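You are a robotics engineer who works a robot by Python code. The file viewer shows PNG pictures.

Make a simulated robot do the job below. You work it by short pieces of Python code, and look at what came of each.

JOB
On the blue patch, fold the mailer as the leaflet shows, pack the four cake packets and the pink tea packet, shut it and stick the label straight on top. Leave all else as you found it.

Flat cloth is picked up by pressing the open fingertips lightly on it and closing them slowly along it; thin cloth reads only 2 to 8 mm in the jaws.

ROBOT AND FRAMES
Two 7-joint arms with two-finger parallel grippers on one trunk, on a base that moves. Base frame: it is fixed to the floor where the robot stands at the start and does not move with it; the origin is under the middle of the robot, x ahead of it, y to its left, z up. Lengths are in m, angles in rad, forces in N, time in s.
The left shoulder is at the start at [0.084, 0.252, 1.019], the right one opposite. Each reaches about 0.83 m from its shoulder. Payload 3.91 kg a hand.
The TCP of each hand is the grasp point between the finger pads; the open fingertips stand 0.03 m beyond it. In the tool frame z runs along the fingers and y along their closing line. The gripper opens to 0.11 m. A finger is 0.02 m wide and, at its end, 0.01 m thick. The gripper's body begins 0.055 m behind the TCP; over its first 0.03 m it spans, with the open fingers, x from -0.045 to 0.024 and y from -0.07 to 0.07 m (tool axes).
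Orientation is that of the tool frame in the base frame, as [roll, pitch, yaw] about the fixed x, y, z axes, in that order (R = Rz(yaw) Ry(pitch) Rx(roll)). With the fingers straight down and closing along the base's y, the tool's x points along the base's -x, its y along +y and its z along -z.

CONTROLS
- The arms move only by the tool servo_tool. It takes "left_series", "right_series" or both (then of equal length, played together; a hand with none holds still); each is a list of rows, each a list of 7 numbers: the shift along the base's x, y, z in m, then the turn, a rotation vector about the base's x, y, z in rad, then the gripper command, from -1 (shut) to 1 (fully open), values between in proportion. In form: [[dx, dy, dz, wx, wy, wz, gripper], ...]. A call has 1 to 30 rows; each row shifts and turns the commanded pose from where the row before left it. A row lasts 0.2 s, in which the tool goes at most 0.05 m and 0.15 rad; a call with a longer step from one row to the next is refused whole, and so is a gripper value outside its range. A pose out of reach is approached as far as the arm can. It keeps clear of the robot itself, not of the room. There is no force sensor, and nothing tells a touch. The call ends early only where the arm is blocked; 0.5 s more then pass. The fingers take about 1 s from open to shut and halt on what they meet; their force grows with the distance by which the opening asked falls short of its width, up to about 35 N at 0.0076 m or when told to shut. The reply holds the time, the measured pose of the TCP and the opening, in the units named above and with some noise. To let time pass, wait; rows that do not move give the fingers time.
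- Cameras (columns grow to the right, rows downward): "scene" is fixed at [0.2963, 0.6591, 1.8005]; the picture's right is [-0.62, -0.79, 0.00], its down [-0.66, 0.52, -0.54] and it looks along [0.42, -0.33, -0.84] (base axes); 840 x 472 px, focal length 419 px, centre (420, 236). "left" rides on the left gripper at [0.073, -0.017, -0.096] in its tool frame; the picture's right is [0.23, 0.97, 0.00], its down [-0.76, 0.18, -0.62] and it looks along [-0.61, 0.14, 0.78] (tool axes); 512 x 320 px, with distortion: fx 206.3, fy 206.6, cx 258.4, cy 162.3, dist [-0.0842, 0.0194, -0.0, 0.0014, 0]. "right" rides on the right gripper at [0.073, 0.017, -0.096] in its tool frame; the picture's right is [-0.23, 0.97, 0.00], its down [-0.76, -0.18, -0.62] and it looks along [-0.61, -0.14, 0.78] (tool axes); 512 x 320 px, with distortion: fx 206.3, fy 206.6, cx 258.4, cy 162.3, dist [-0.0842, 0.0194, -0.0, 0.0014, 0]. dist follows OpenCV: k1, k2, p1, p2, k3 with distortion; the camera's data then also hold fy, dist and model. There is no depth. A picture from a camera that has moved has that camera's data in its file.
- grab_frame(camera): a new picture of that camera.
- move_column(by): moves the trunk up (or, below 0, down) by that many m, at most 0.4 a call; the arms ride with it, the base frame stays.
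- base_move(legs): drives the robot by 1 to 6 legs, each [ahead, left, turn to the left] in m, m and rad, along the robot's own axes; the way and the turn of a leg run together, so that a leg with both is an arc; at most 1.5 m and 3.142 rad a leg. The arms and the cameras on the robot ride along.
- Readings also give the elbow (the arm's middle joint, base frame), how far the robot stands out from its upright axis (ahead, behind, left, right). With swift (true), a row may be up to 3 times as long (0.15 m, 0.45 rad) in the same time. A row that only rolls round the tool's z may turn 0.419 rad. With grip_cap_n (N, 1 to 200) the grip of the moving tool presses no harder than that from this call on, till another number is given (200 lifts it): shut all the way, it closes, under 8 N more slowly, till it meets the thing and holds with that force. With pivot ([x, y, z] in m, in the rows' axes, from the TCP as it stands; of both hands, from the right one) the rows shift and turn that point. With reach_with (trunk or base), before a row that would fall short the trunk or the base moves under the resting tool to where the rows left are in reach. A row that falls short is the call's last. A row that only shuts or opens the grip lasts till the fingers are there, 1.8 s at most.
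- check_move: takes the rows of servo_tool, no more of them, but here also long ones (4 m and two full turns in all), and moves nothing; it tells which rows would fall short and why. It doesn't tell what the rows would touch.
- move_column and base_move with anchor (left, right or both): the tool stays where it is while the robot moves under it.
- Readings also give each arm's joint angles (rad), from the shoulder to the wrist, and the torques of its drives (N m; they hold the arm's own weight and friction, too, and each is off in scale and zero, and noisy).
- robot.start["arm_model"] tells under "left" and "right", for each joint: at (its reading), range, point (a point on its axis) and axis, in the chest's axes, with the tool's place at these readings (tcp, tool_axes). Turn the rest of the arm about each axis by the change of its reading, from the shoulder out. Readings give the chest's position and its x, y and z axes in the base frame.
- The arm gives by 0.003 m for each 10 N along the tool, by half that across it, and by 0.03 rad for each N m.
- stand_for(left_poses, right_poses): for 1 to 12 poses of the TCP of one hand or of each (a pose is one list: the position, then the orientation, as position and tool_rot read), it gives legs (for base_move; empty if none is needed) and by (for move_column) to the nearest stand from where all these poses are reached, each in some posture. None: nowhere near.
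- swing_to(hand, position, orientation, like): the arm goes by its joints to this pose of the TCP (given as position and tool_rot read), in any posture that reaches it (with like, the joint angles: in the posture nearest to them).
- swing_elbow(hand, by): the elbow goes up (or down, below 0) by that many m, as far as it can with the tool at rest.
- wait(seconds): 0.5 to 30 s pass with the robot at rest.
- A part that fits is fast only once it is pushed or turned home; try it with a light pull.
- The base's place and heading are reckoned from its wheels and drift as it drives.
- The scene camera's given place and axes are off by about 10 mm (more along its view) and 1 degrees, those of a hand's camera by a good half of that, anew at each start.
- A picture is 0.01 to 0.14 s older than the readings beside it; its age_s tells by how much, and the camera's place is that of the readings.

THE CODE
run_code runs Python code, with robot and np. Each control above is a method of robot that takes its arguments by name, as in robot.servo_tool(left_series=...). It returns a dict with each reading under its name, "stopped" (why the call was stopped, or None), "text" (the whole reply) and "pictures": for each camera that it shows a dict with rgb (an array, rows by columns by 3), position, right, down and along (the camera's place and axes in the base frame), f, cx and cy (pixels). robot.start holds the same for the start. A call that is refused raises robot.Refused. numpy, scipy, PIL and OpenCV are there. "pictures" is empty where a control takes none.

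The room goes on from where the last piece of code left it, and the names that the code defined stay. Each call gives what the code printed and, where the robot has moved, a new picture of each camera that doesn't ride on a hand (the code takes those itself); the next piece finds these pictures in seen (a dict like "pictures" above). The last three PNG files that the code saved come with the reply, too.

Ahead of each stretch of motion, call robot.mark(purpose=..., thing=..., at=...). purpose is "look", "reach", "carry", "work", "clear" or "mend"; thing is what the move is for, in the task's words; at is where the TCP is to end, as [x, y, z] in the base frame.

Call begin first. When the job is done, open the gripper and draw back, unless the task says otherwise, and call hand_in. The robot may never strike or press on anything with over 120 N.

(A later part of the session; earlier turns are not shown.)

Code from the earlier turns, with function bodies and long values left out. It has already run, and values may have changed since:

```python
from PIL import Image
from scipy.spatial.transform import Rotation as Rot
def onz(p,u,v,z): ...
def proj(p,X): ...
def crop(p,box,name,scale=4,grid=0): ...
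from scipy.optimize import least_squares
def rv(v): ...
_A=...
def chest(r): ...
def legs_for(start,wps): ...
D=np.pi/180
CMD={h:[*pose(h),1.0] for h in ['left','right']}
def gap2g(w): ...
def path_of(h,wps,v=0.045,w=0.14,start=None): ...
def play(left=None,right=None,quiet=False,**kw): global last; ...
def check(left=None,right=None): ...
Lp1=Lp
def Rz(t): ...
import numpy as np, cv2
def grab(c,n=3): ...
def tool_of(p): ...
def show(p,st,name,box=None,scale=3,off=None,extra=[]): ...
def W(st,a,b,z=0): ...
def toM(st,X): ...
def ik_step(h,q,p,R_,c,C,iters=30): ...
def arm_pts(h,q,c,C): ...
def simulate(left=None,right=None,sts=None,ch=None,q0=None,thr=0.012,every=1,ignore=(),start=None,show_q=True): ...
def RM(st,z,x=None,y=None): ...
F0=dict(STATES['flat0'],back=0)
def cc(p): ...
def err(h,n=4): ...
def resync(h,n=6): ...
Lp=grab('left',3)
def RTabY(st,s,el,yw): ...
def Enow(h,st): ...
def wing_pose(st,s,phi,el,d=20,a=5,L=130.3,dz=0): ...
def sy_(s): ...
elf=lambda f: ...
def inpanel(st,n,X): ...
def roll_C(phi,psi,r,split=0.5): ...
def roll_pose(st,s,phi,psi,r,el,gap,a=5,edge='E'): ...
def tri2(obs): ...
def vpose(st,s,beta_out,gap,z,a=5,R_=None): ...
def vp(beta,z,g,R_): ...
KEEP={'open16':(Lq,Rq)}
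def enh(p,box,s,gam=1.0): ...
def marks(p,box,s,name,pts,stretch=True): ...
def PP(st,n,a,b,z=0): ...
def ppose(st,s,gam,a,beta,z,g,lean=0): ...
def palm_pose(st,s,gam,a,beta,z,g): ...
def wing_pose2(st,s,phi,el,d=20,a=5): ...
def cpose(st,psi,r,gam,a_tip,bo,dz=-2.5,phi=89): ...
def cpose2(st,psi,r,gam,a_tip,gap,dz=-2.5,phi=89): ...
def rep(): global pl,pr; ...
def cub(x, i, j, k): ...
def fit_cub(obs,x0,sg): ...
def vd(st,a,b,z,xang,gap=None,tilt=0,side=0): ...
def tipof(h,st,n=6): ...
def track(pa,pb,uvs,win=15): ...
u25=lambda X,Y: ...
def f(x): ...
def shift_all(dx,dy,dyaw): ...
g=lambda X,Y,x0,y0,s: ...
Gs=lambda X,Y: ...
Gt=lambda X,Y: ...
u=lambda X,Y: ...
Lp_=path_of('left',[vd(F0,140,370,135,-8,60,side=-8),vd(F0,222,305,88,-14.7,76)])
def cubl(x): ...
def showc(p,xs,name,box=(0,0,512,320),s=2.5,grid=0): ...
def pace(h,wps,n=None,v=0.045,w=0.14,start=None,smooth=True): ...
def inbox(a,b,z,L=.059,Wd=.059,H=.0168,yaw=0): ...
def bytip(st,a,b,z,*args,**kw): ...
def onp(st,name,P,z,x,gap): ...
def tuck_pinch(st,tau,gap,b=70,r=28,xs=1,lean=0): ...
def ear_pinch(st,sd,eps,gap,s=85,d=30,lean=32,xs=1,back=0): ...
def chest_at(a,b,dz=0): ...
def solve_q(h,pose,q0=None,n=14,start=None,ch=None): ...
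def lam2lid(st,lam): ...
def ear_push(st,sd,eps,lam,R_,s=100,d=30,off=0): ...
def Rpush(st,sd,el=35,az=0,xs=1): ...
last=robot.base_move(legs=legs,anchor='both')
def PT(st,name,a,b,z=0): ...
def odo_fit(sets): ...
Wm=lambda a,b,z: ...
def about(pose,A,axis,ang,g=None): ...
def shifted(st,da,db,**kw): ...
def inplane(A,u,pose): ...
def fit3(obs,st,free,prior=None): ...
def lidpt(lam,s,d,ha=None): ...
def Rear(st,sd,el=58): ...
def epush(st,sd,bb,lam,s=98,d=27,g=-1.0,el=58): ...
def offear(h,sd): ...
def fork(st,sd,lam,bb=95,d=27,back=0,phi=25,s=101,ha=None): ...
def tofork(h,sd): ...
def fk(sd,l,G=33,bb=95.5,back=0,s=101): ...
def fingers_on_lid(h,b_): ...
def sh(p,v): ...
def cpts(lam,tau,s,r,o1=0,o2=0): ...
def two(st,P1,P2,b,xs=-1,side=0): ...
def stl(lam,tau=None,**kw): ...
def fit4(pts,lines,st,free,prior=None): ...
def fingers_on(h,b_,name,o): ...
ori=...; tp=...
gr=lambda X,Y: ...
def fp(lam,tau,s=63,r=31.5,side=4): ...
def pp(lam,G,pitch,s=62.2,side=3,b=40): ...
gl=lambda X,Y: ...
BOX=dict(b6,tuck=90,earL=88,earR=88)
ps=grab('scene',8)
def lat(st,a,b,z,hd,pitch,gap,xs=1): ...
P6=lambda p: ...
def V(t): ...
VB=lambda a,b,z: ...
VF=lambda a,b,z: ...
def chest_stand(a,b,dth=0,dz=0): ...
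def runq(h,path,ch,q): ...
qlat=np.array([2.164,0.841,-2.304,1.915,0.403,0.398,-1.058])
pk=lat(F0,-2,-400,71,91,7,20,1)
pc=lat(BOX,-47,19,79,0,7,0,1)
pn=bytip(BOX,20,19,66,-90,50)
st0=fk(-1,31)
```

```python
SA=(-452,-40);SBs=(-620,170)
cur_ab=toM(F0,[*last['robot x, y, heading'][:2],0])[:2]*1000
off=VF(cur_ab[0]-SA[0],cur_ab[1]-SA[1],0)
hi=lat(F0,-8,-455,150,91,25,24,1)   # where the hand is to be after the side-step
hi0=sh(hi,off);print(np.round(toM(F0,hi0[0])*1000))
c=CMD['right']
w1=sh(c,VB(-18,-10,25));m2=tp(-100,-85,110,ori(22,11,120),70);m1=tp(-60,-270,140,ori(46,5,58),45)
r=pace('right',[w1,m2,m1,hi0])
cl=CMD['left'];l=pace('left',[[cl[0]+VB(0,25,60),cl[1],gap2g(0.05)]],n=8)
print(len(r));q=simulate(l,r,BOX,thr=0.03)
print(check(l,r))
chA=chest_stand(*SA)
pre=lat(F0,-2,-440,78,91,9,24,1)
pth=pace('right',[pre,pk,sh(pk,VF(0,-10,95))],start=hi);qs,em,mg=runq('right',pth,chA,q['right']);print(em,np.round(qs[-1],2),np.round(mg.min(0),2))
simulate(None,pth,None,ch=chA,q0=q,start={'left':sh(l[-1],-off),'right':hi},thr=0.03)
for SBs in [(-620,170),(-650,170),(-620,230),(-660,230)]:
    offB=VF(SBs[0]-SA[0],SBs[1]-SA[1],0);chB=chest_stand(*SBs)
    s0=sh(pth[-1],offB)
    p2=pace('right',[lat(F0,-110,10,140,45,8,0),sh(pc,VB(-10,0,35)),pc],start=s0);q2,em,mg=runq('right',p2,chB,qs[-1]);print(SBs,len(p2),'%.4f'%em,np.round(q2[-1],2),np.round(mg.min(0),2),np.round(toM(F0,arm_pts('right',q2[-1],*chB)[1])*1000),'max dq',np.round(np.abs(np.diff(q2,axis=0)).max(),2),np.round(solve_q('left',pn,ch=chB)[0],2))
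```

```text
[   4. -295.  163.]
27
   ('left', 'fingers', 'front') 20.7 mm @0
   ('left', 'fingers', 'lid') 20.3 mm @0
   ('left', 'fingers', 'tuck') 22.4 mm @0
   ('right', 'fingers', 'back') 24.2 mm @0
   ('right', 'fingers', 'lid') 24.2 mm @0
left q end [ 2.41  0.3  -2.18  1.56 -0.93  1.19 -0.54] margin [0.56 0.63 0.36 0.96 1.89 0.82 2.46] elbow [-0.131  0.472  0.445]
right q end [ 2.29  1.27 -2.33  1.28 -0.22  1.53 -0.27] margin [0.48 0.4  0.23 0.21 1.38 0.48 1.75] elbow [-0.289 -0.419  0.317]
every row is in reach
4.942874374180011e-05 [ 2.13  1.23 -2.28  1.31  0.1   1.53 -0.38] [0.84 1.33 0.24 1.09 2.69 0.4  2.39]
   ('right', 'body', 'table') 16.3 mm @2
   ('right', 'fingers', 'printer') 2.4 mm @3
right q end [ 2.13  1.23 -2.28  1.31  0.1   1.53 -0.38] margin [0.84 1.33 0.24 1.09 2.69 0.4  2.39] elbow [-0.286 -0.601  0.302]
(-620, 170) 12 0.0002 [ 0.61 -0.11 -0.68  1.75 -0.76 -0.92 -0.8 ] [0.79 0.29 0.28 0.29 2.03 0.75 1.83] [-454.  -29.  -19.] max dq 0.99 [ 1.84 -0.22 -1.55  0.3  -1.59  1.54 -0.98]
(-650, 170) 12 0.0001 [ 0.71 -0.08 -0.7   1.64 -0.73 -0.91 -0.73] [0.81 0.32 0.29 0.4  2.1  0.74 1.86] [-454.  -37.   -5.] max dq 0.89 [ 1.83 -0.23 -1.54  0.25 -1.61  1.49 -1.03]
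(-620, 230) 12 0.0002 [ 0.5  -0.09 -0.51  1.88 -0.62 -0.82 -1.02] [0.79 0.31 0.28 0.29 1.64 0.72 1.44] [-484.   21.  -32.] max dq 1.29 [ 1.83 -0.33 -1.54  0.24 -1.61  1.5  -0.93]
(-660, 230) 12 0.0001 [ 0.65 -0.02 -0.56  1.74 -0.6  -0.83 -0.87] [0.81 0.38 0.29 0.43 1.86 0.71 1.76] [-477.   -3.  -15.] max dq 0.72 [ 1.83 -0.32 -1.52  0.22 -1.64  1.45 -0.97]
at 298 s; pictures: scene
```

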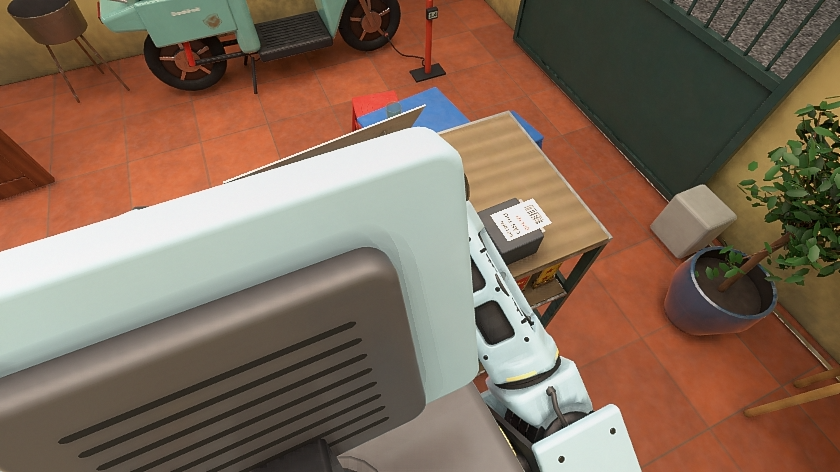

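```python
robot.mark(purpose='reach',thing='label',at=[float(v) for v in pk[0]])
play(l,r)
KEEP['shutL']=grab('left',6);KEEP['shutR']=grab('right',6)
x,y,th=last['robot x, y, heading'];tA=W(F0,SA[0]/1000,SA[1]/1000)
legs,_=legs_for([x,y,th],[[tA[0],tA[1],th]]);print(legs)
if not last['stopped']:
    last=robot.base_move(legs=legs);print(last['stopped'],last['robot x, y, heading'])
    for h in('left','right'): resync(h,10)
    pl=grab('left',6);pr=grab('right',6)
    show(KEEP['shutR'],BOX,'a.png',scale=2.2);show(pl,BOX,'l.png',scale=2.2);crop(pr,(0,0,512,320),'r.png',scale=2.5)
```

```text
t=304.0 stopped=None
 left p=[0.7797 0.7467 1.1069] err(mm)=[-1.6  4.4 -3.8] rot_err=[-0.001  0.003 -0.002] gap=0.0497 q=[ 2.42  0.3  -2.18  1.58 -0.92  1.18 -0.54] tq=[12.4  0.2  7.7 -4.5  0.2 -0.2 -0. ]
 right p=[0.6104 0.2439 1.1093] err(mm)=[0.9 1.9 2.4] rot_err=[-0.005  0.     0.002] gap=0.0238 q=[ 2.18  1.31 -2.14  1.29 -0.3   1.54 -0.21] tq=[11.9 -7.5  6.7 -2.8  1.   0.  -0.2]
 left joints allow a turn about the tool's z of: [2.618, -3.84] | right joints allow a turn about the tool's z of: [3.316, -2.793]
[[-0.013063324697315788, -0.18719756921055855, 0.0]]
None [0.2269, 0.5937, -0.229]
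at 306 s; pictures: scene, a.png, l.png, r.png
```

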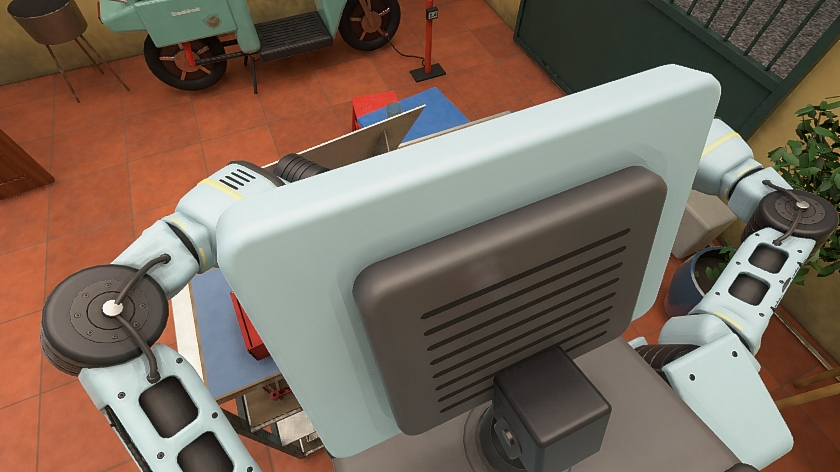

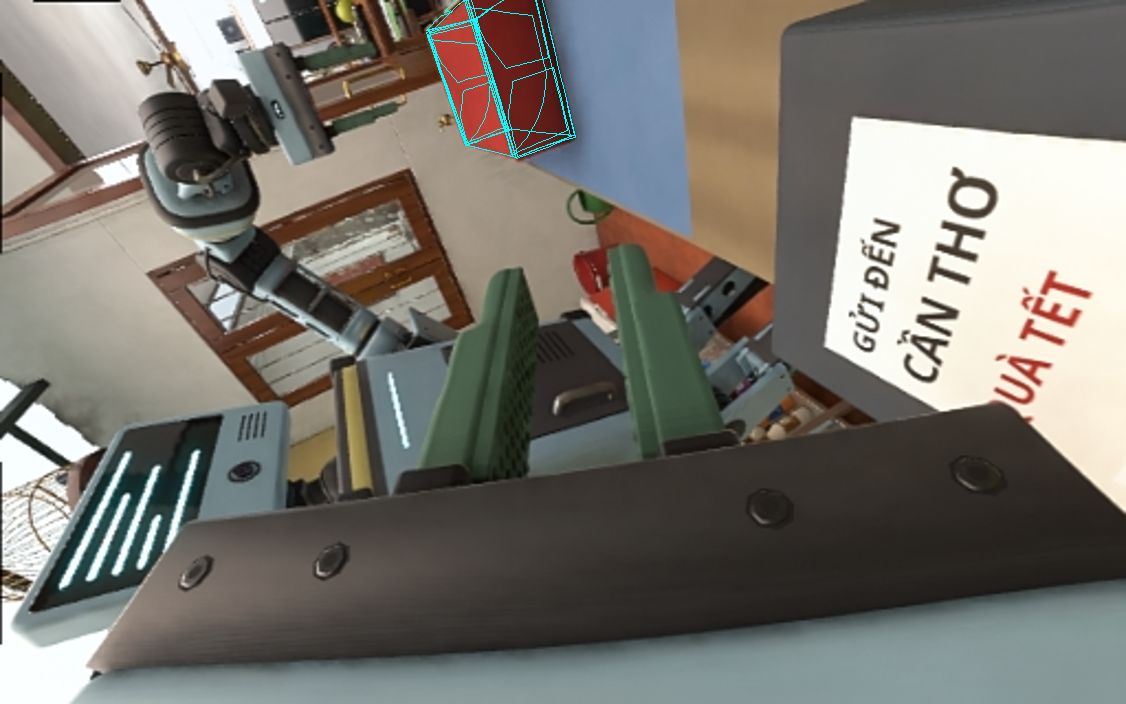

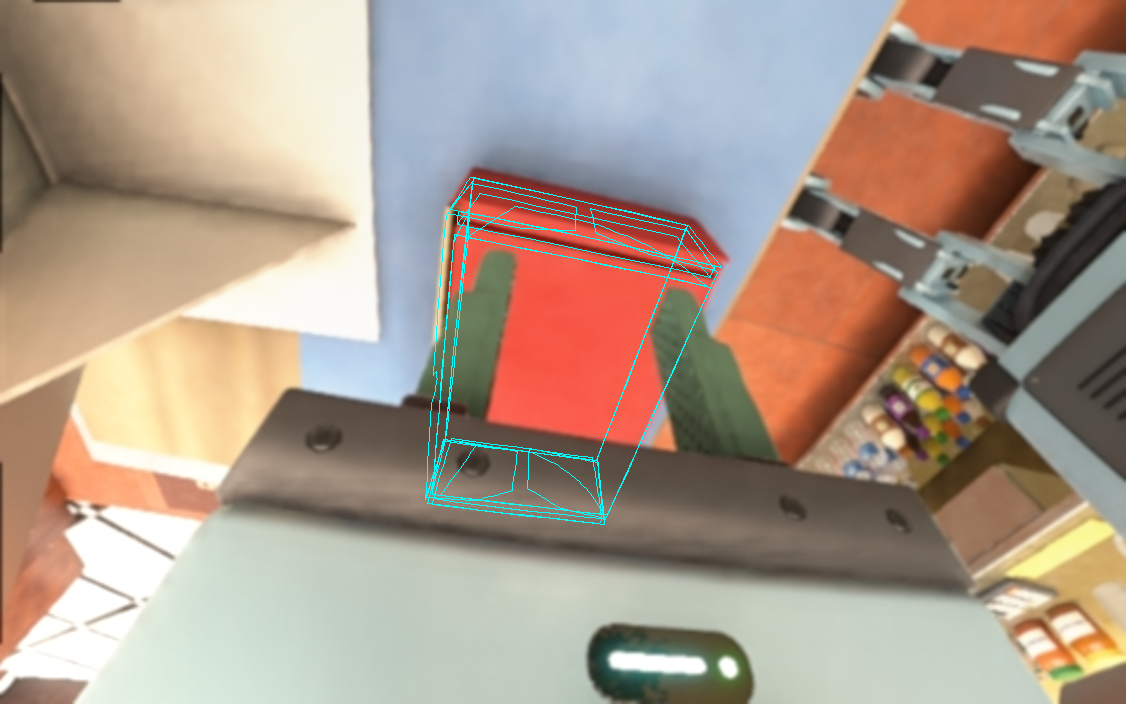

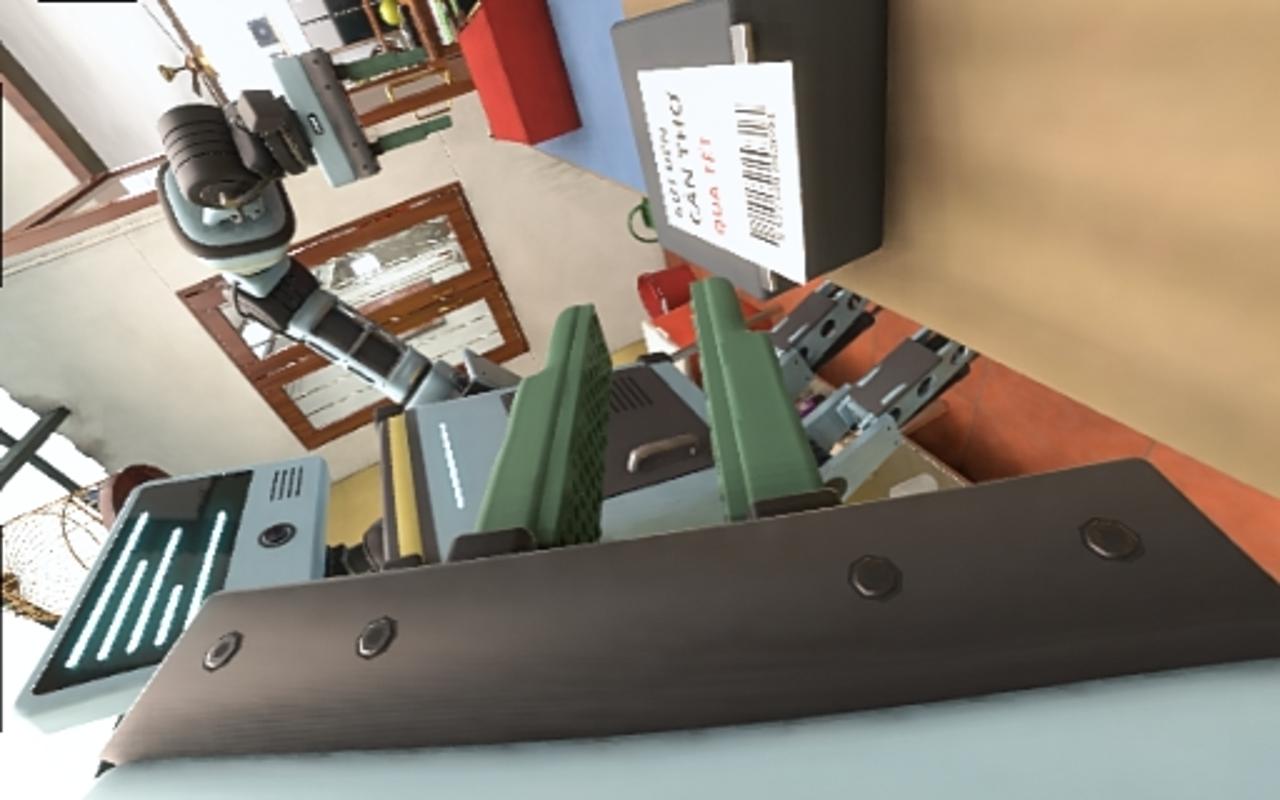

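```python
KEEP['lab3']=pr
crop(pr,(235,0,375,130),'r.png',scale=8,grid=10);crop(KEEP['shutR'],(340,0,512,200),'a.png',scale=5,grid=10);crop(pl,(190,65,350,145),'l.png',scale=8,grid=10)
```

```text
at 306 s; pictures: r.png, a.png, l.png
```

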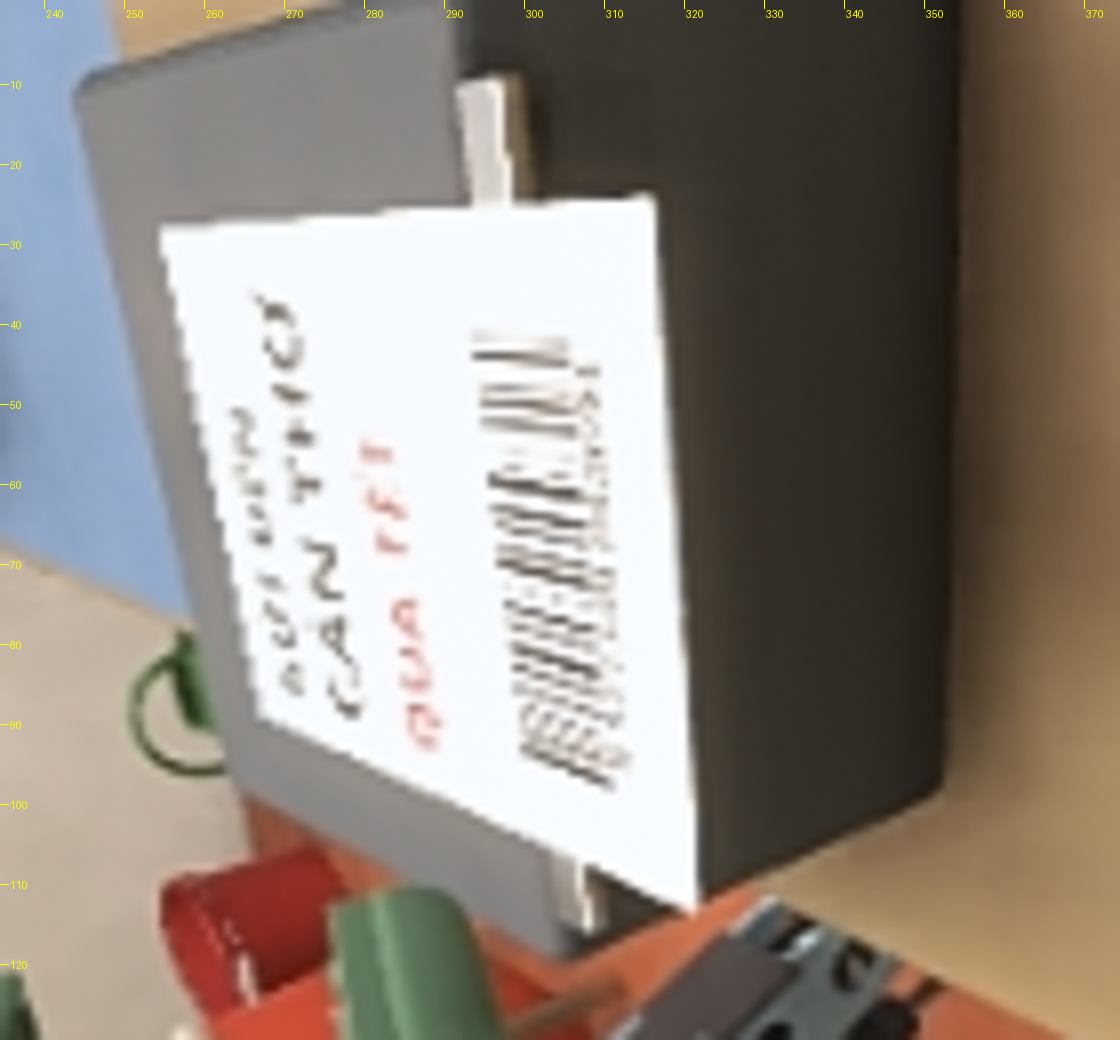

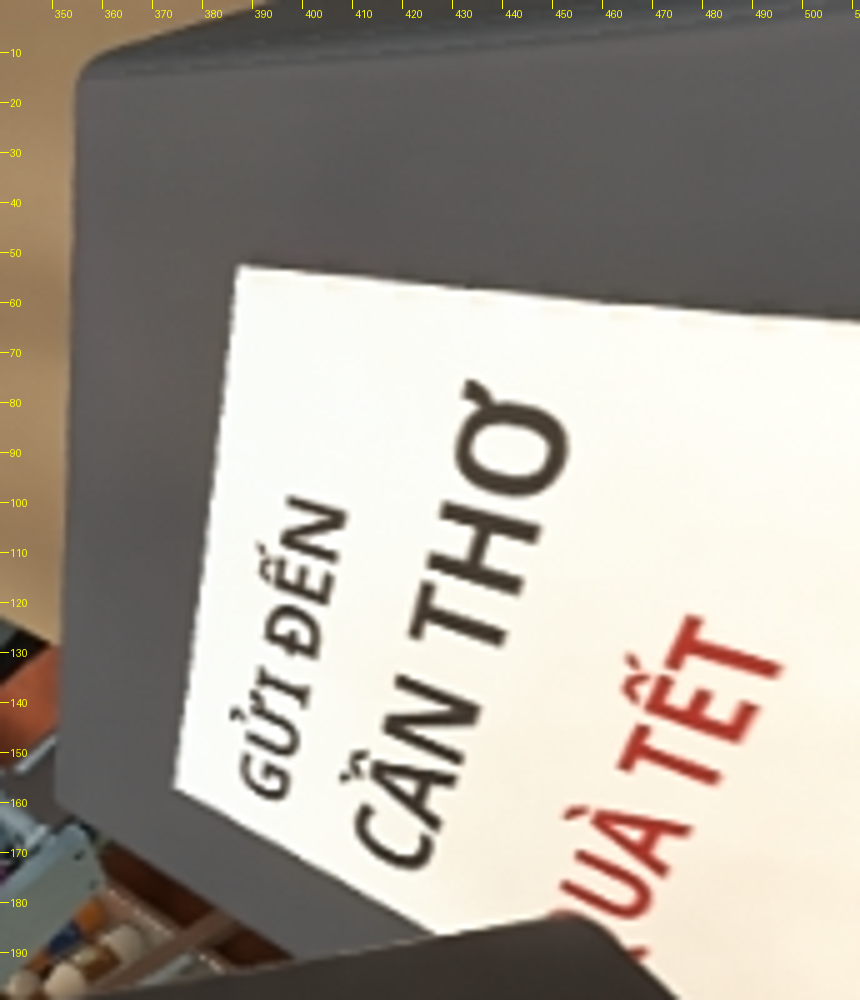

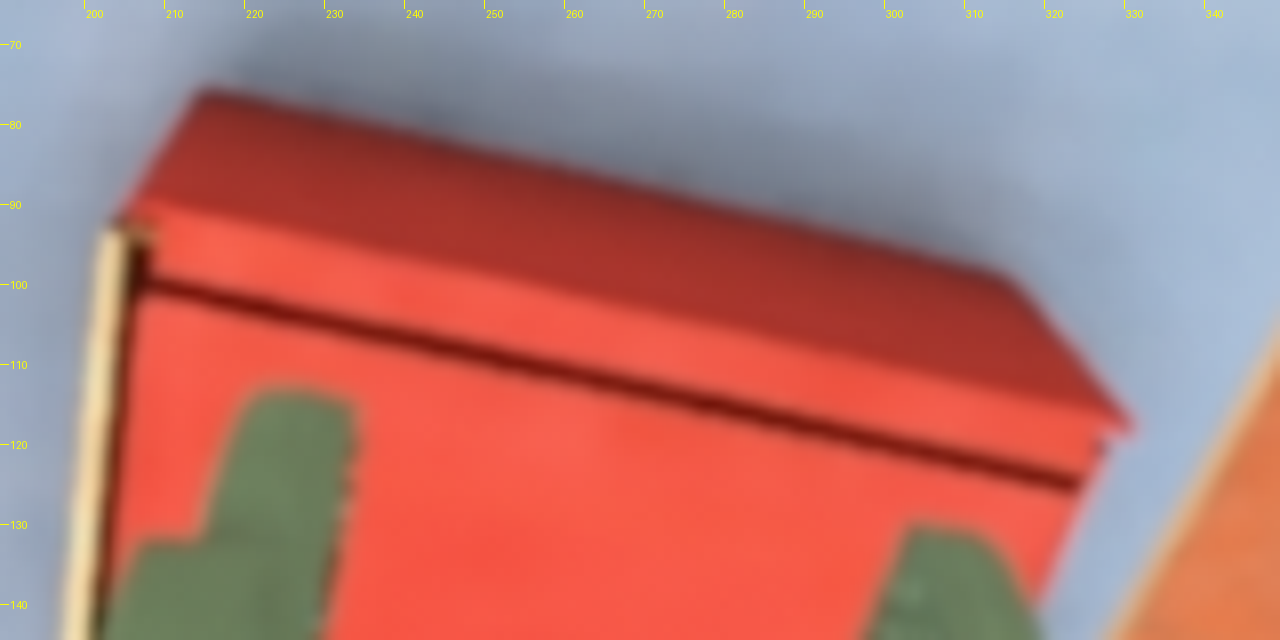

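```python
gr=lambda X,Y:g(X,Y,235,0,8);ga=lambda X,Y:g(X,Y,340,0,5)
pa=KEEP['shutR']
def labpts(x):  # centre a,b,z, yaw(deg; heading of the long axis, from barcode end to top), w,l
    u=np.array([np.cos(x[3]*D),np.sin(x[3]*D),0]);v=np.array([-u[1],u[0],0]);c=np.array(x[:3])
    return [c+su*x[5]/2*u+sv*x[4]/2*v for su,sv in[(1,-1),(1,1),(-1,1),(-1,-1)]]
WF=lambda P:W(F0,*(np.array(P)/1000))
uvB=[gr(160,228),gr(257,717),gr(698,912),gr(654,196)];uvA=[ga(237,265),ga(174,788)]
def f(x,mode):
    P=labpts(x);r=[proj(cc(pr),WF(p))[0]-u for p,u in zip(P,uvB)]
    if mode>0: r+=[proj(cc(pa),WF(p+np.r_[x[6:8],0]))[0]-u for p,u in zip(P,uvA)]
    r+=[x[6:8]/4]
    if mode!=1: r+=[[(x[4]-78)/1,(x[5]-116)/1]]
    return np.concatenate(r)
for mode in(0,1,2):
    s=least_squares(f,[-4,-353,71,91,78,116,0,0],args=(mode,));print(mode,np.round(s.x,1),np.round(s.fun,1),np.round(np.sqrt(np.diag(np.linalg.pinv(s.jac.T@s.jac))),1))
LB=s.x;print(np.round(labpts(LB),1))
for X,Y in[(962,10),(955,400),(942,790)]: print('foot',np.round(toM(F0,onz(cc(pr),gr(X,Y),0.9442))*1000,1))
for X,Y in[(458,85),(503,78),(512,200),(470,200),(588,930),(562,925),(455,20),(565,955),(75,90)]: print('top',np.round(toM(F0,onz(cc(pr),gr(X,Y),0.9442+LB[2]/1000-.001))*1000,1))
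print(toM(F0,cc(pr)['position'])*1000)
```

```text
0 [  -5.2 -352.8   73.    91.4   77.6  116.3    0.     0. ] [ 0.  -0.2  0.8 -0.2 -0.2  0.5 -0.4 -0.1  0.   0.  -0.4  0.3] [0.9 2.6 1.7 0.5 0.9 1.  4.  4. ]
1 [  -4.9 -353.3   73.5   91.6   76.8  117.2   -0.3    0. ] [-0.3  0.2  0.5 -0.4  0.1  0.2 -0.2 -0.1  0.1  0.  -0.1 -0.  -0.1  0. ] [1.7 4.8 2.9 0.4 2.1 2.9 1.  4. ]
2 [  -5.3 -352.5   72.8   91.5   77.6  116.3   -0.6    0.2] [ 0.1 -0.   0.9 -0.2 -0.1  0.3 -0.4 -0.1  0.2 -0.1 -0.3  0.1 -0.2  0.1 -0.4  0.3] [0.9 2.2 1.5 0.4 0.9 0.9 0.9 1.6]
[[  31.9 -293.4   72.8]
 [ -45.6 -295.4   72.8]
 [ -42.5 -411.7   72.8]
 [  35.  -409.6   72.8]]
Traceback (most recent call last):
  File "code244", line 17, in <module>
    for X,Y in[(962,10),(955,400),(942,790)]: print('foot',np.round(toM(F0,onz(cc(pr),gr(X,Y),0.9442))*1000,1))
                                                                           ~~~^^^^^^^^^^^^^^^^^^^^^^^
TypeError: onz() missing 1 required positional argument: 'z'
at 306 s; pictures: none, as the robot has not moved
```

```python
for X,Y in[(962,10),(955,400),(942,790)]: print('foot',np.round(toM(F0,onz(cc(pr),*gr(X,Y),0.9442))*1000,1))
for X,Y in[(458,85),(503,78),(512,200),(470,200),(588,930),(562,925),(455,20),(565,955),(75,90)]: print('top',np.round(toM(F0,onz(cc(pr),*gr(X,Y),0.9442+LB[2]/1000-.001))*1000,1))
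print(toM(F0,cc(pr)['position'])*1000)
```

```text
foot [  39.6 -377.9    0. ]
foot [  -5.4 -379.2    0. ]
foot [ -62.2 -380.4    0. ]
top [  45.7 -376.8   71.8]
top [  45.9 -385.4   71.8]
top [  34.5 -384.8   71.8]
top [  34.5 -376.7   71.8]
top [ -54.5 -386.9   71.8]
top [ -56.  -380.7   71.8]
top [  51.7 -377.6   71.8]
top [ -60.8 -380.8   71.8]
top [  51.5 -269.2   71.8]
[  60.0232 -558.9984  189.4198]
at 306 s; pictures: none, as the robot has not moved
```

```python
E=(np.array(labpts(LB)[2])+labpts(LB)[3])/2;hd=LB[3];ul=np.array([np.cos(hd*D),np.sin(hd*D),0])
pk=lat(F0,*(E+13*ul)[:2],72.8,hd,6,24,1);pk[2]=CMD['right'][2]
pre=sh(pk,VF(*(-28*ul))+np.array([0,0,.002]))
w=lat(F0,*(E-35*ul)[:2],100,hd,13,24,1);w[2]=pk[2]
r=pace('right',[w,pre],v=0.025,w=0.08)
simulate(None,r+[pk],BOX,thr=0.03);t=check(None,r+[pk]);print(t)
if 'every row is in reach' in t:
    play(None,r)
    pr=grab('right',6);print(err('right',8))
    P=[WF(p) for p in labpts(LB)]
    marks(pr,(180,0,340,170),6,'r.png',[(p,str(i),'red') for i,p in enumerate(P)],stretch=False)
    crop(pr,(0,0,512,320),'a.png',scale=2.2)
```

```text
('right', 'body', 'table') 12.1 mm @5
   ('right', 'fingers', 'printer') 6.6 mm @5
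right q end [ 1.78  1.16 -2.13  1.19  0.12  1.55 -0.58] margin [0.87 1.29 0.42 1.04 2.66 0.36 2.42] elbow [-0.259 -0.582  0.257]
every row is in reach
t=307.7 stopped=None
 left p=[0.7228 0.5707 1.1082] err(mm)=[-2.2 -1.7  0.3] rot_err=[ 0.     0.001 -0.003] gap=0.0497 q=[ 2.42  0.31 -2.18  1.58 -0.93  1.18 -0.54] tq=[12.   1.1  7.7 -4.2  0.1 -0.1 -0. ]
 right p=[0.5642 0.0848 1.0208] err(mm)=[-1.3 -2.6 -1.3] rot_err=[-0.004 -0.001  0.   ] gap=0.0238 q=[ 1.74  1.15 -2.09  1.08  0.11  1.65 -0.57] tq=[14.2 -0.4  5.2 -2.8  0.8  0.3 -0.1]
 right joints allow a turn about the tool's z of: [3.665, -2.618]
(array([-1.423 , -1.9317, -2.4327]), array([-0.0012, -0.0002,  0.0001]))
at 308 s; pictures: scene, r.png, a.png
```

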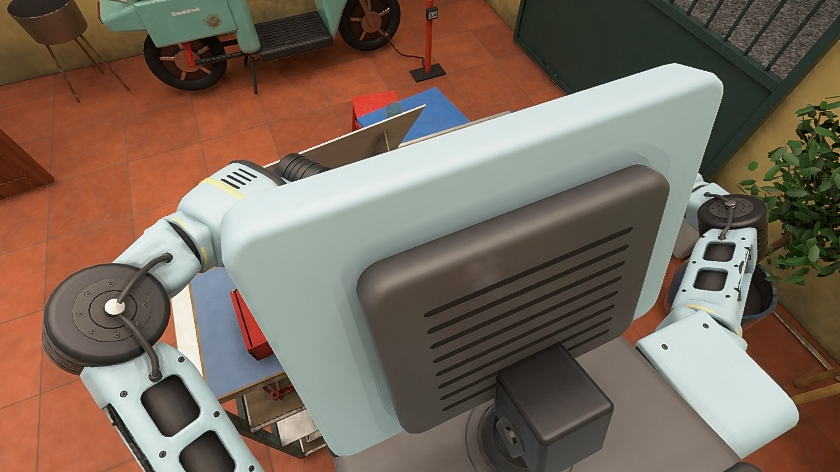

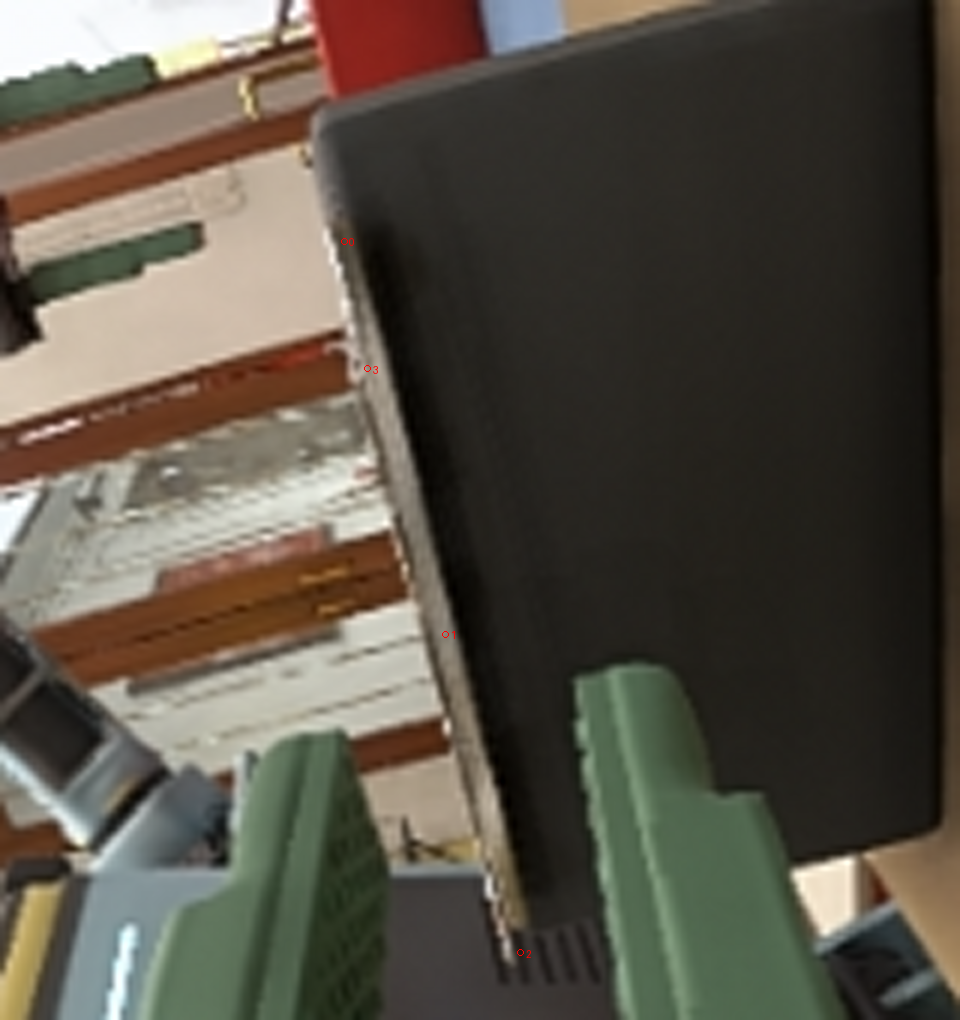

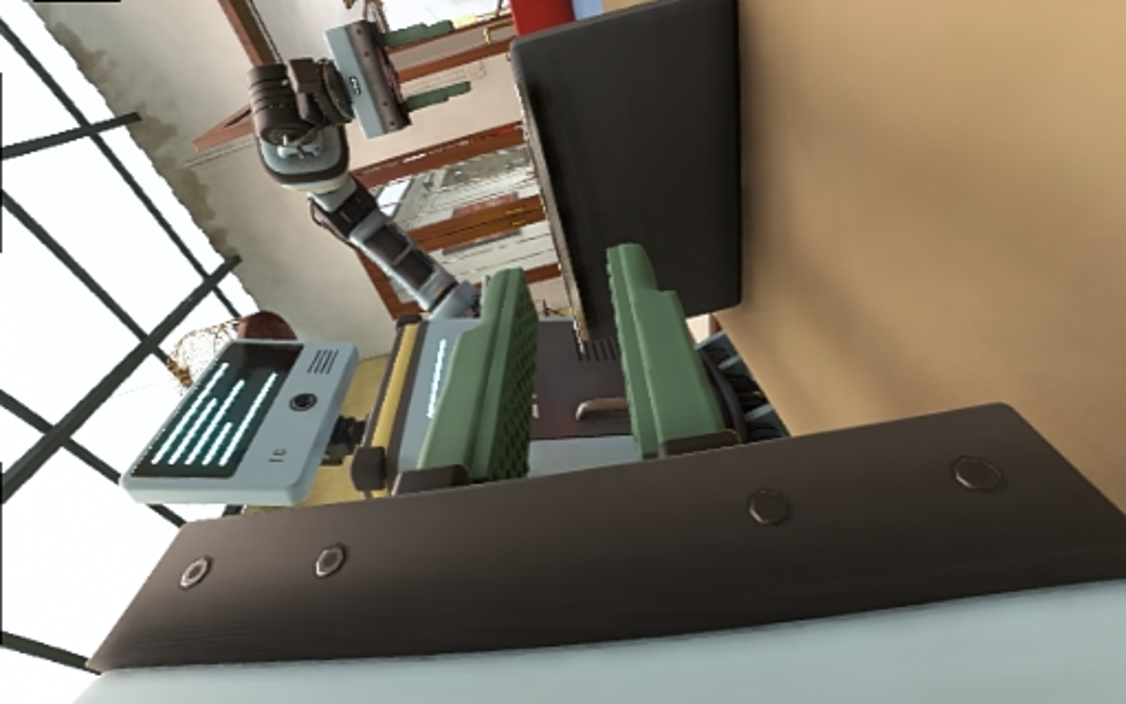

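```python
resync('right',10)
E=np.array([-3.3,-412.3,0])
pk=lat(F0,*(E+13.5*ul)[:2],74.4,hd,6,24,1);pk[2]=CMD['right'][2]
r=path_of('right',[pk],v=0.01)
play(None,r,quiet=True)
print(tipof('right',F0,10));p0_=grab('right',4)
play(None,[[pk[0],pk[1],-1.0]])
p1_=grab('right',6)
crop(p0_,(180,0,340,190),'a.png',scale=5);crop(p1_,(180,0,340,190),'b.png',scale=5)
print(tipof('right',F0,10))
```

```text
[  -4.  -395.5   75.4]
t=310.2 stopped=None
 left p=[0.7241 0.5714 1.1066] err(mm)=[-0.9 -1.  -1.3] rot_err=[ 0.     0.003 -0.003] gap=0.0497 q=[ 2.42  0.3  -2.19  1.58 -0.93  1.18 -0.54] tq=[13.   0.2  8.  -4.2  0.2 -0.1 -0. ]
 right p=[0.5721 0.1161 1.0244] err(mm)=[0.5 2.5 2.7] rot_err=[ 0.026 -0.009  0.   ] gap=0.0000 q=[ 1.77  1.15 -2.11  1.19  0.14  1.56 -0.57] tq=[12.3 -1.2  4.2 -3.1 -0.6 -0.5 -0.2]
 right joints allow a turn about the tool's z of: [3.665, -2.618]
[  -4.2 -395.3   77.8]
at 310 s; pictures: scene, a.png, b.png
```

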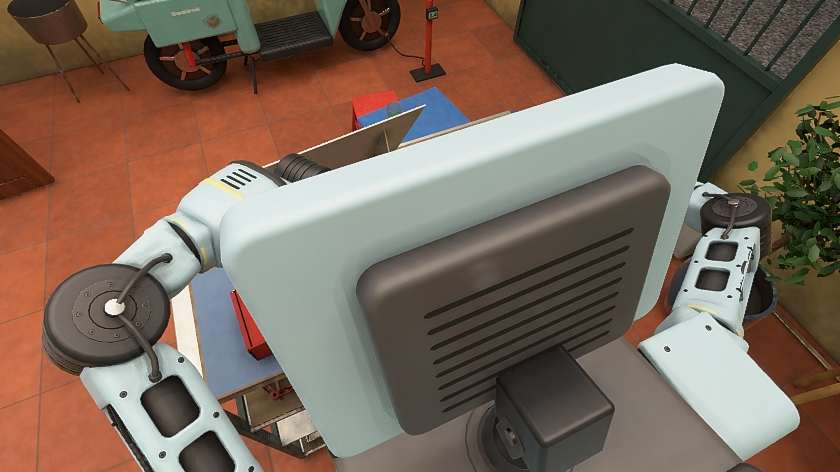

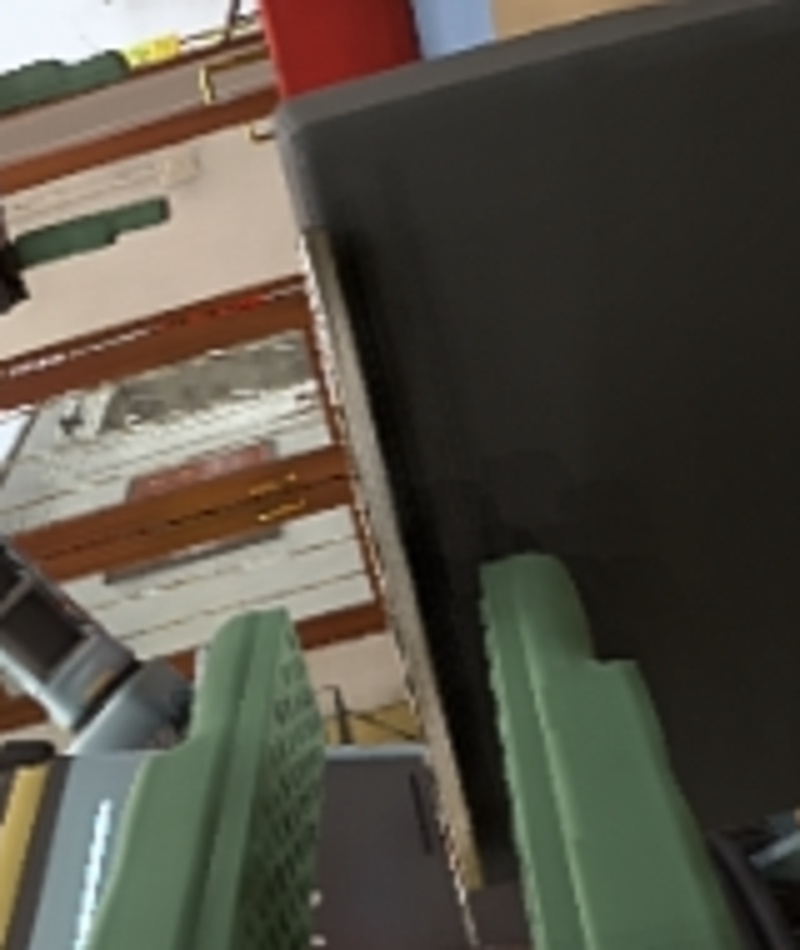

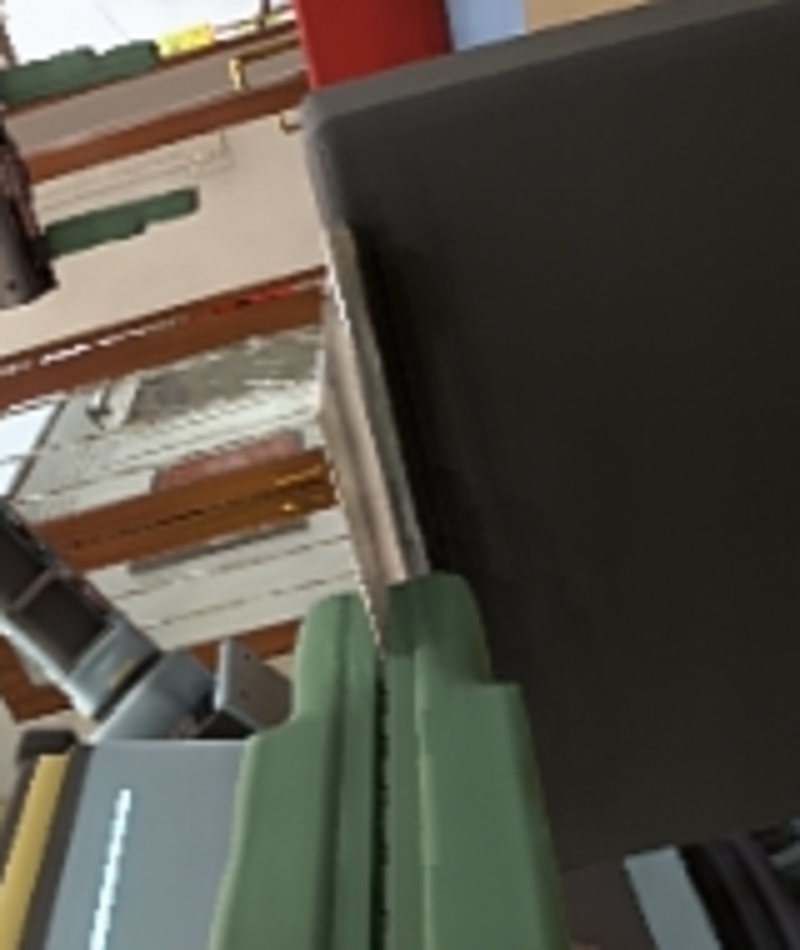

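```python
c=CMD['right']
r=[sh(c,VF(0,-1,5)),sh(c,VF(0,-3,12)),sh(c,VF(0,-6,21)),sh(c,VF(0,-9,32))]
robot.mark(purpose='carry',thing='label',at=[float(v) for v in pc[0]])
play(None,r)
pr=grab('right',6);print(err('right',8))
crop(pr,(0,0,512,320),'a.png',scale=2.2);crop(pr,(200,0,360,190),'b.png',scale=5.5,grid=10)
```

```text
t=311.4 stopped=None
 left p=[0.7233 0.5717 1.1063] err(mm)=[-1.7 -0.7 -1.6] rot_err=[ 0.     0.001 -0.003] gap=0.0497 q=[ 2.42  0.3  -2.19  1.58 -0.93  1.18 -0.54] tq=[12.   0.7  7.9 -4.1  0.1 -0.1 -0. ]
 right p=[0.5709 0.1058 1.0552] err(mm)=[1.5 1.  1.5] rot_err=[ 0.003 -0.001  0.   ] gap=0.0000 q=[ 1.85  1.2  -2.09  1.22  0.08  1.56 -0.48] tq=[13.8 -2.7  6.2 -2.1  0.9  0.4 -0.2]
 right joints allow a turn about the tool's z of: [3.491, -2.618]
(array([1.0735, 0.7431, 1.4558]), array([ 0.0025, -0.0026, -0.0002]))
at 311 s; pictures: scene, a.png, b.png
```

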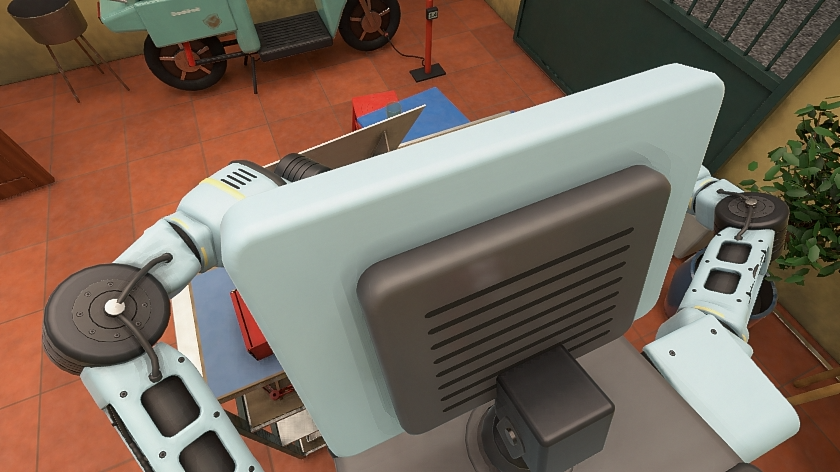

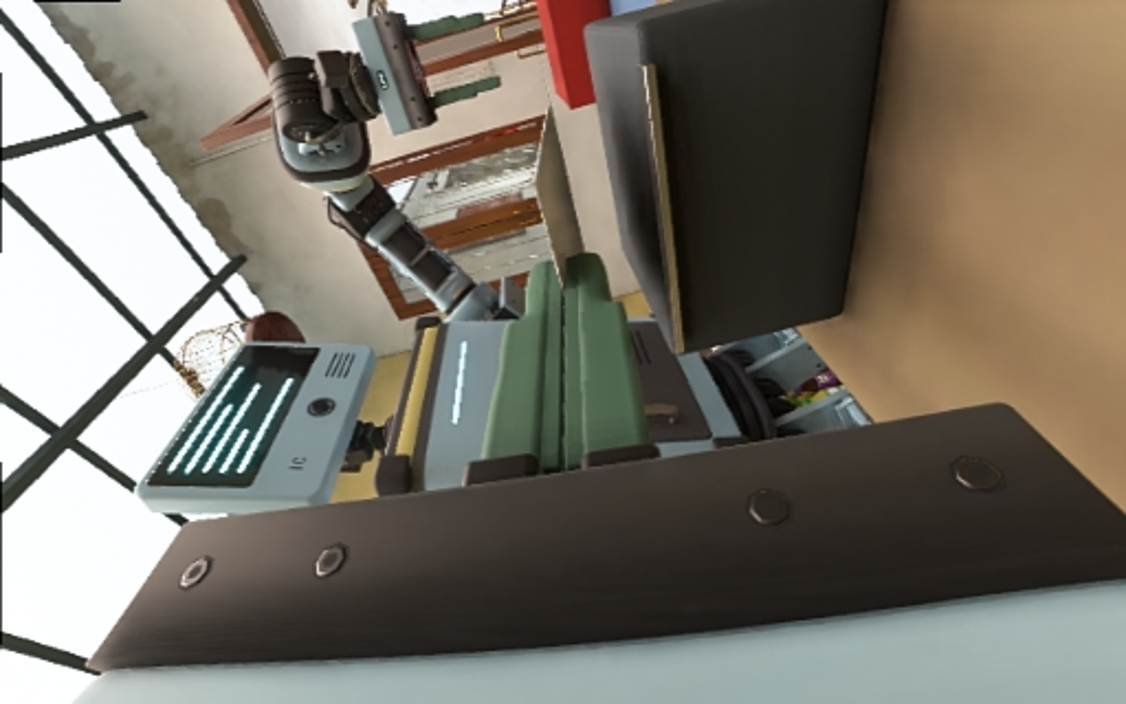

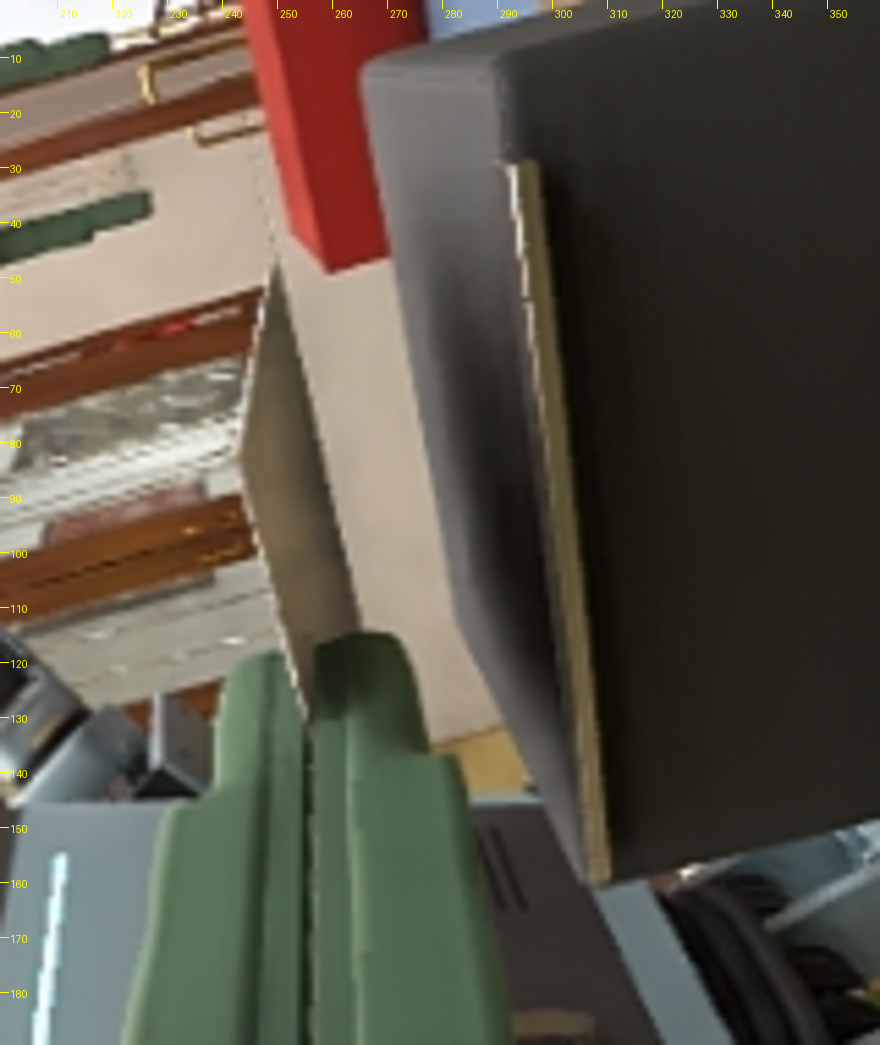

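```python
gb=lambda X,Y:g(X,Y,200,0,5.5)
pT,RT=tool_of(dict(pr))
def lab_tool(x):  # x: offset along tool x, near-edge z, yaw in plane, pitch (deg)
    Rr=rv([x[3]*D,0,0])@rv([0,x[2]*D,0]);o=np.array([x[0],0,x[1]])
    loc=[np.array(p) for p in[(38.8,0,116.3),(-38.8,0,116.3),(-38.8,0,0),(38.8,0,0)]]
    return [o+Rr@p for p in loc]
def dl(A_,B_,uv,p):
    U=proj(cc(p),A_+np.linspace(0,1,60)[:,None]*(B_-A_));k=min(np.argmin(np.linalg.norm(U-uv,axis=1)),58);t=U[k+1]-U[k];t/=np.linalg.norm(t);d=np.array(uv)-U[k];return t[0]*d[1]-t[1]*d[0]
def f(x):
    P=[pT+RT@p/1000 for p in lab_tool(x)]
    return np.r_[proj(cc(pr),P[0])[0]-gb(275,262),proj(cc(pr),P[3])[0]-gb(238,455),dl(P[3],P[2],gb(308,720),pr),dl(P[0],P[1],gb(360,630),pr),(x-[0,14,0,0])/[3,3,2,2]]
s=least_squares(f,[0,14,0,0]);LT=s.x;print(np.round(LT,1),np.round(s.fun,1))
print('printer foot',np.round(toM(F0,onz(cc(pr),*u25(843*2.5/2.2,312*2.5/2.2),0.9442))*1000,1))
pc=lat(BOX,-43,19,78,0,7,0,1);pn=bytip(BOX,20,19,66,-90,50)
c=CMD['right'];lift=sh(c,VF(0,0,60))
x,y,th=last['robot x, y, heading'];cur=toM(F0,[x,y,0])[:2]*1000;print(cur)
qr=solve_q('right',lift)[0]
for SBs,dth in [((-570,130),0),((-590,100),0),((-600,140),0),((-570,170),0),((-590,170),-8),((-590,200),-12)]:
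    chB=chest_stand(*SBs,dth);tB=W(F0,SBs[0]/1000,SBs[1]/1000)
    mv=lambda p:[np.r_[tB[:2],0]+Rz(dth*D)@(p[0]-[x,y,0]),Rz(dth*D)@p[1],p[2]]
    s0=mv(lift)
    p2=pace('right',[lat(F0,-90,10,140,45,7,0),sh(pc,VB(-10,0,30)),pc],start=s0,w=0.08);q2,em,mg=runq('right',p2,chB,qr)
    ql,el=solve_q('left',pn,ch=chB,start=mv(CMD['left']))
    print(SBs,dth,len(p2),'%.4f'%em,np.round(q2[-1],2),np.round(mg.min(0),2),np.round(toM(F0,arm_pts('right',q2[-1],*chB)[1])*1000),'max dq',np.round(np.abs(np.diff(q2,axis=0)).max(),2),np.round(ql,2),'%.4f'%el)
```

```text
[-2.5 13.3 -1.   0.4] [ 0.  -0.1 -0.1 -0.   0.2  0.  -0.8 -0.2 -0.5  0.2]
printer foot [ -62.1 -381.2    0. ]
[-451.776   -44.6343]
(-570, 130) 0 21 0.0001 [ 0.51 -0.19 -0.74  1.81 -0.89 -0.95 -0.81] [0.96 0.21 0.5  0.19 1.93 0.62 1.76] [-441.  -33.  -27.] max dq 0.59 [ 2.08 -0.04 -2.2   0.79 -0.94  1.33 -0.83] 0.0000
(-590, 100) 0 21 0.0002 [ 0.67 -0.17 -0.85  1.66 -0.88 -1.04 -0.65] [0.96 0.23 0.5  0.27 1.99 0.63 1.91] [-413.  -67.   -9.] max dq 0.54 [ 2.04 -0.03 -2.2   0.67 -0.94  1.37 -0.94] 0.0000
(-600, 140) 0 21 0.0002 [ 0.62 -0.13 -0.75  1.74 -0.82 -0.97 -0.75] [0.96 0.28 0.5  0.29 2.05 0.61 1.85] [-435.  -44.  -19.] max dq 0.57 [ 1.89 -0.28 -2.19  0.16 -0.93  1.52 -1.09] 0.0025
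(-570, 170) 0 21 0.0001 [ 0.4  -0.21 -0.6   1.91 -0.81 -0.84 -0.99] [0.96 0.19 0.5  0.18 1.74 0.61 1.49] [-472.   11.  -34.] max dq 1.03 [ 2.03 -0.17 -2.19  0.61 -0.92  1.38 -0.85] 0.0001
(-590, 170) -8 19 0.0001 [ 0.74 -0.04 -0.94  1.73 -0.7  -1.02 -0.64] [0.97 0.36 0.5  0.37 2.16 0.64 2.05] [-422.  -63.   -5.] max dq 0.34 [ 2.09  0.04 -2.23  0.81 -0.93  1.31 -0.77] 0.0000
(-590, 200) -12 18 0.0002 [ 0.78 -0.   -0.98  1.74 -0.62 -0.99 -0.63] [0.97 0.4  0.5  0.43 2.24 0.65 2.11] [-430.  -58.   -0.] max dq 0.3 [ 2.11  0.08 -2.25  0.87 -0.92  1.29 -0.7 ] 0.0000
at 311 s; pictures: none, as the robot has not moved
```

```python
r=pace('right',[lift],v=0.025)
play(None,r,quiet=True)
tB=W(F0,-.590,.190);x,y,th=last['robot x, y, heading']
legs,_=legs_for([x,y,th],[[tB[0],tB[1],th-10*D]]);print(legs)
last=robot.base_move(legs=legs);print(last['stopped'],last['robot x, y, heading'])
for h in('left','right'): resync(h,10)
pl=grab('left',6);pr=grab('right',6);ps=grab('scene',6)
show(pl,BOX,'l.png',scale=2.5);show(pr,BOX,'r.png',scale=2.2)
print(tipof('left',BOX),tipof('right',BOX))
```

```text
[[-0.1560324472805449, 0.2236454679619801, -0.17453292519943275]]
None [0.1455, 0.8658, -0.409]
[-112.4   47.2  134.1] [-262.8 -383.5  166.9]
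at 315 s; pictures: scene, l.png, r.png
```

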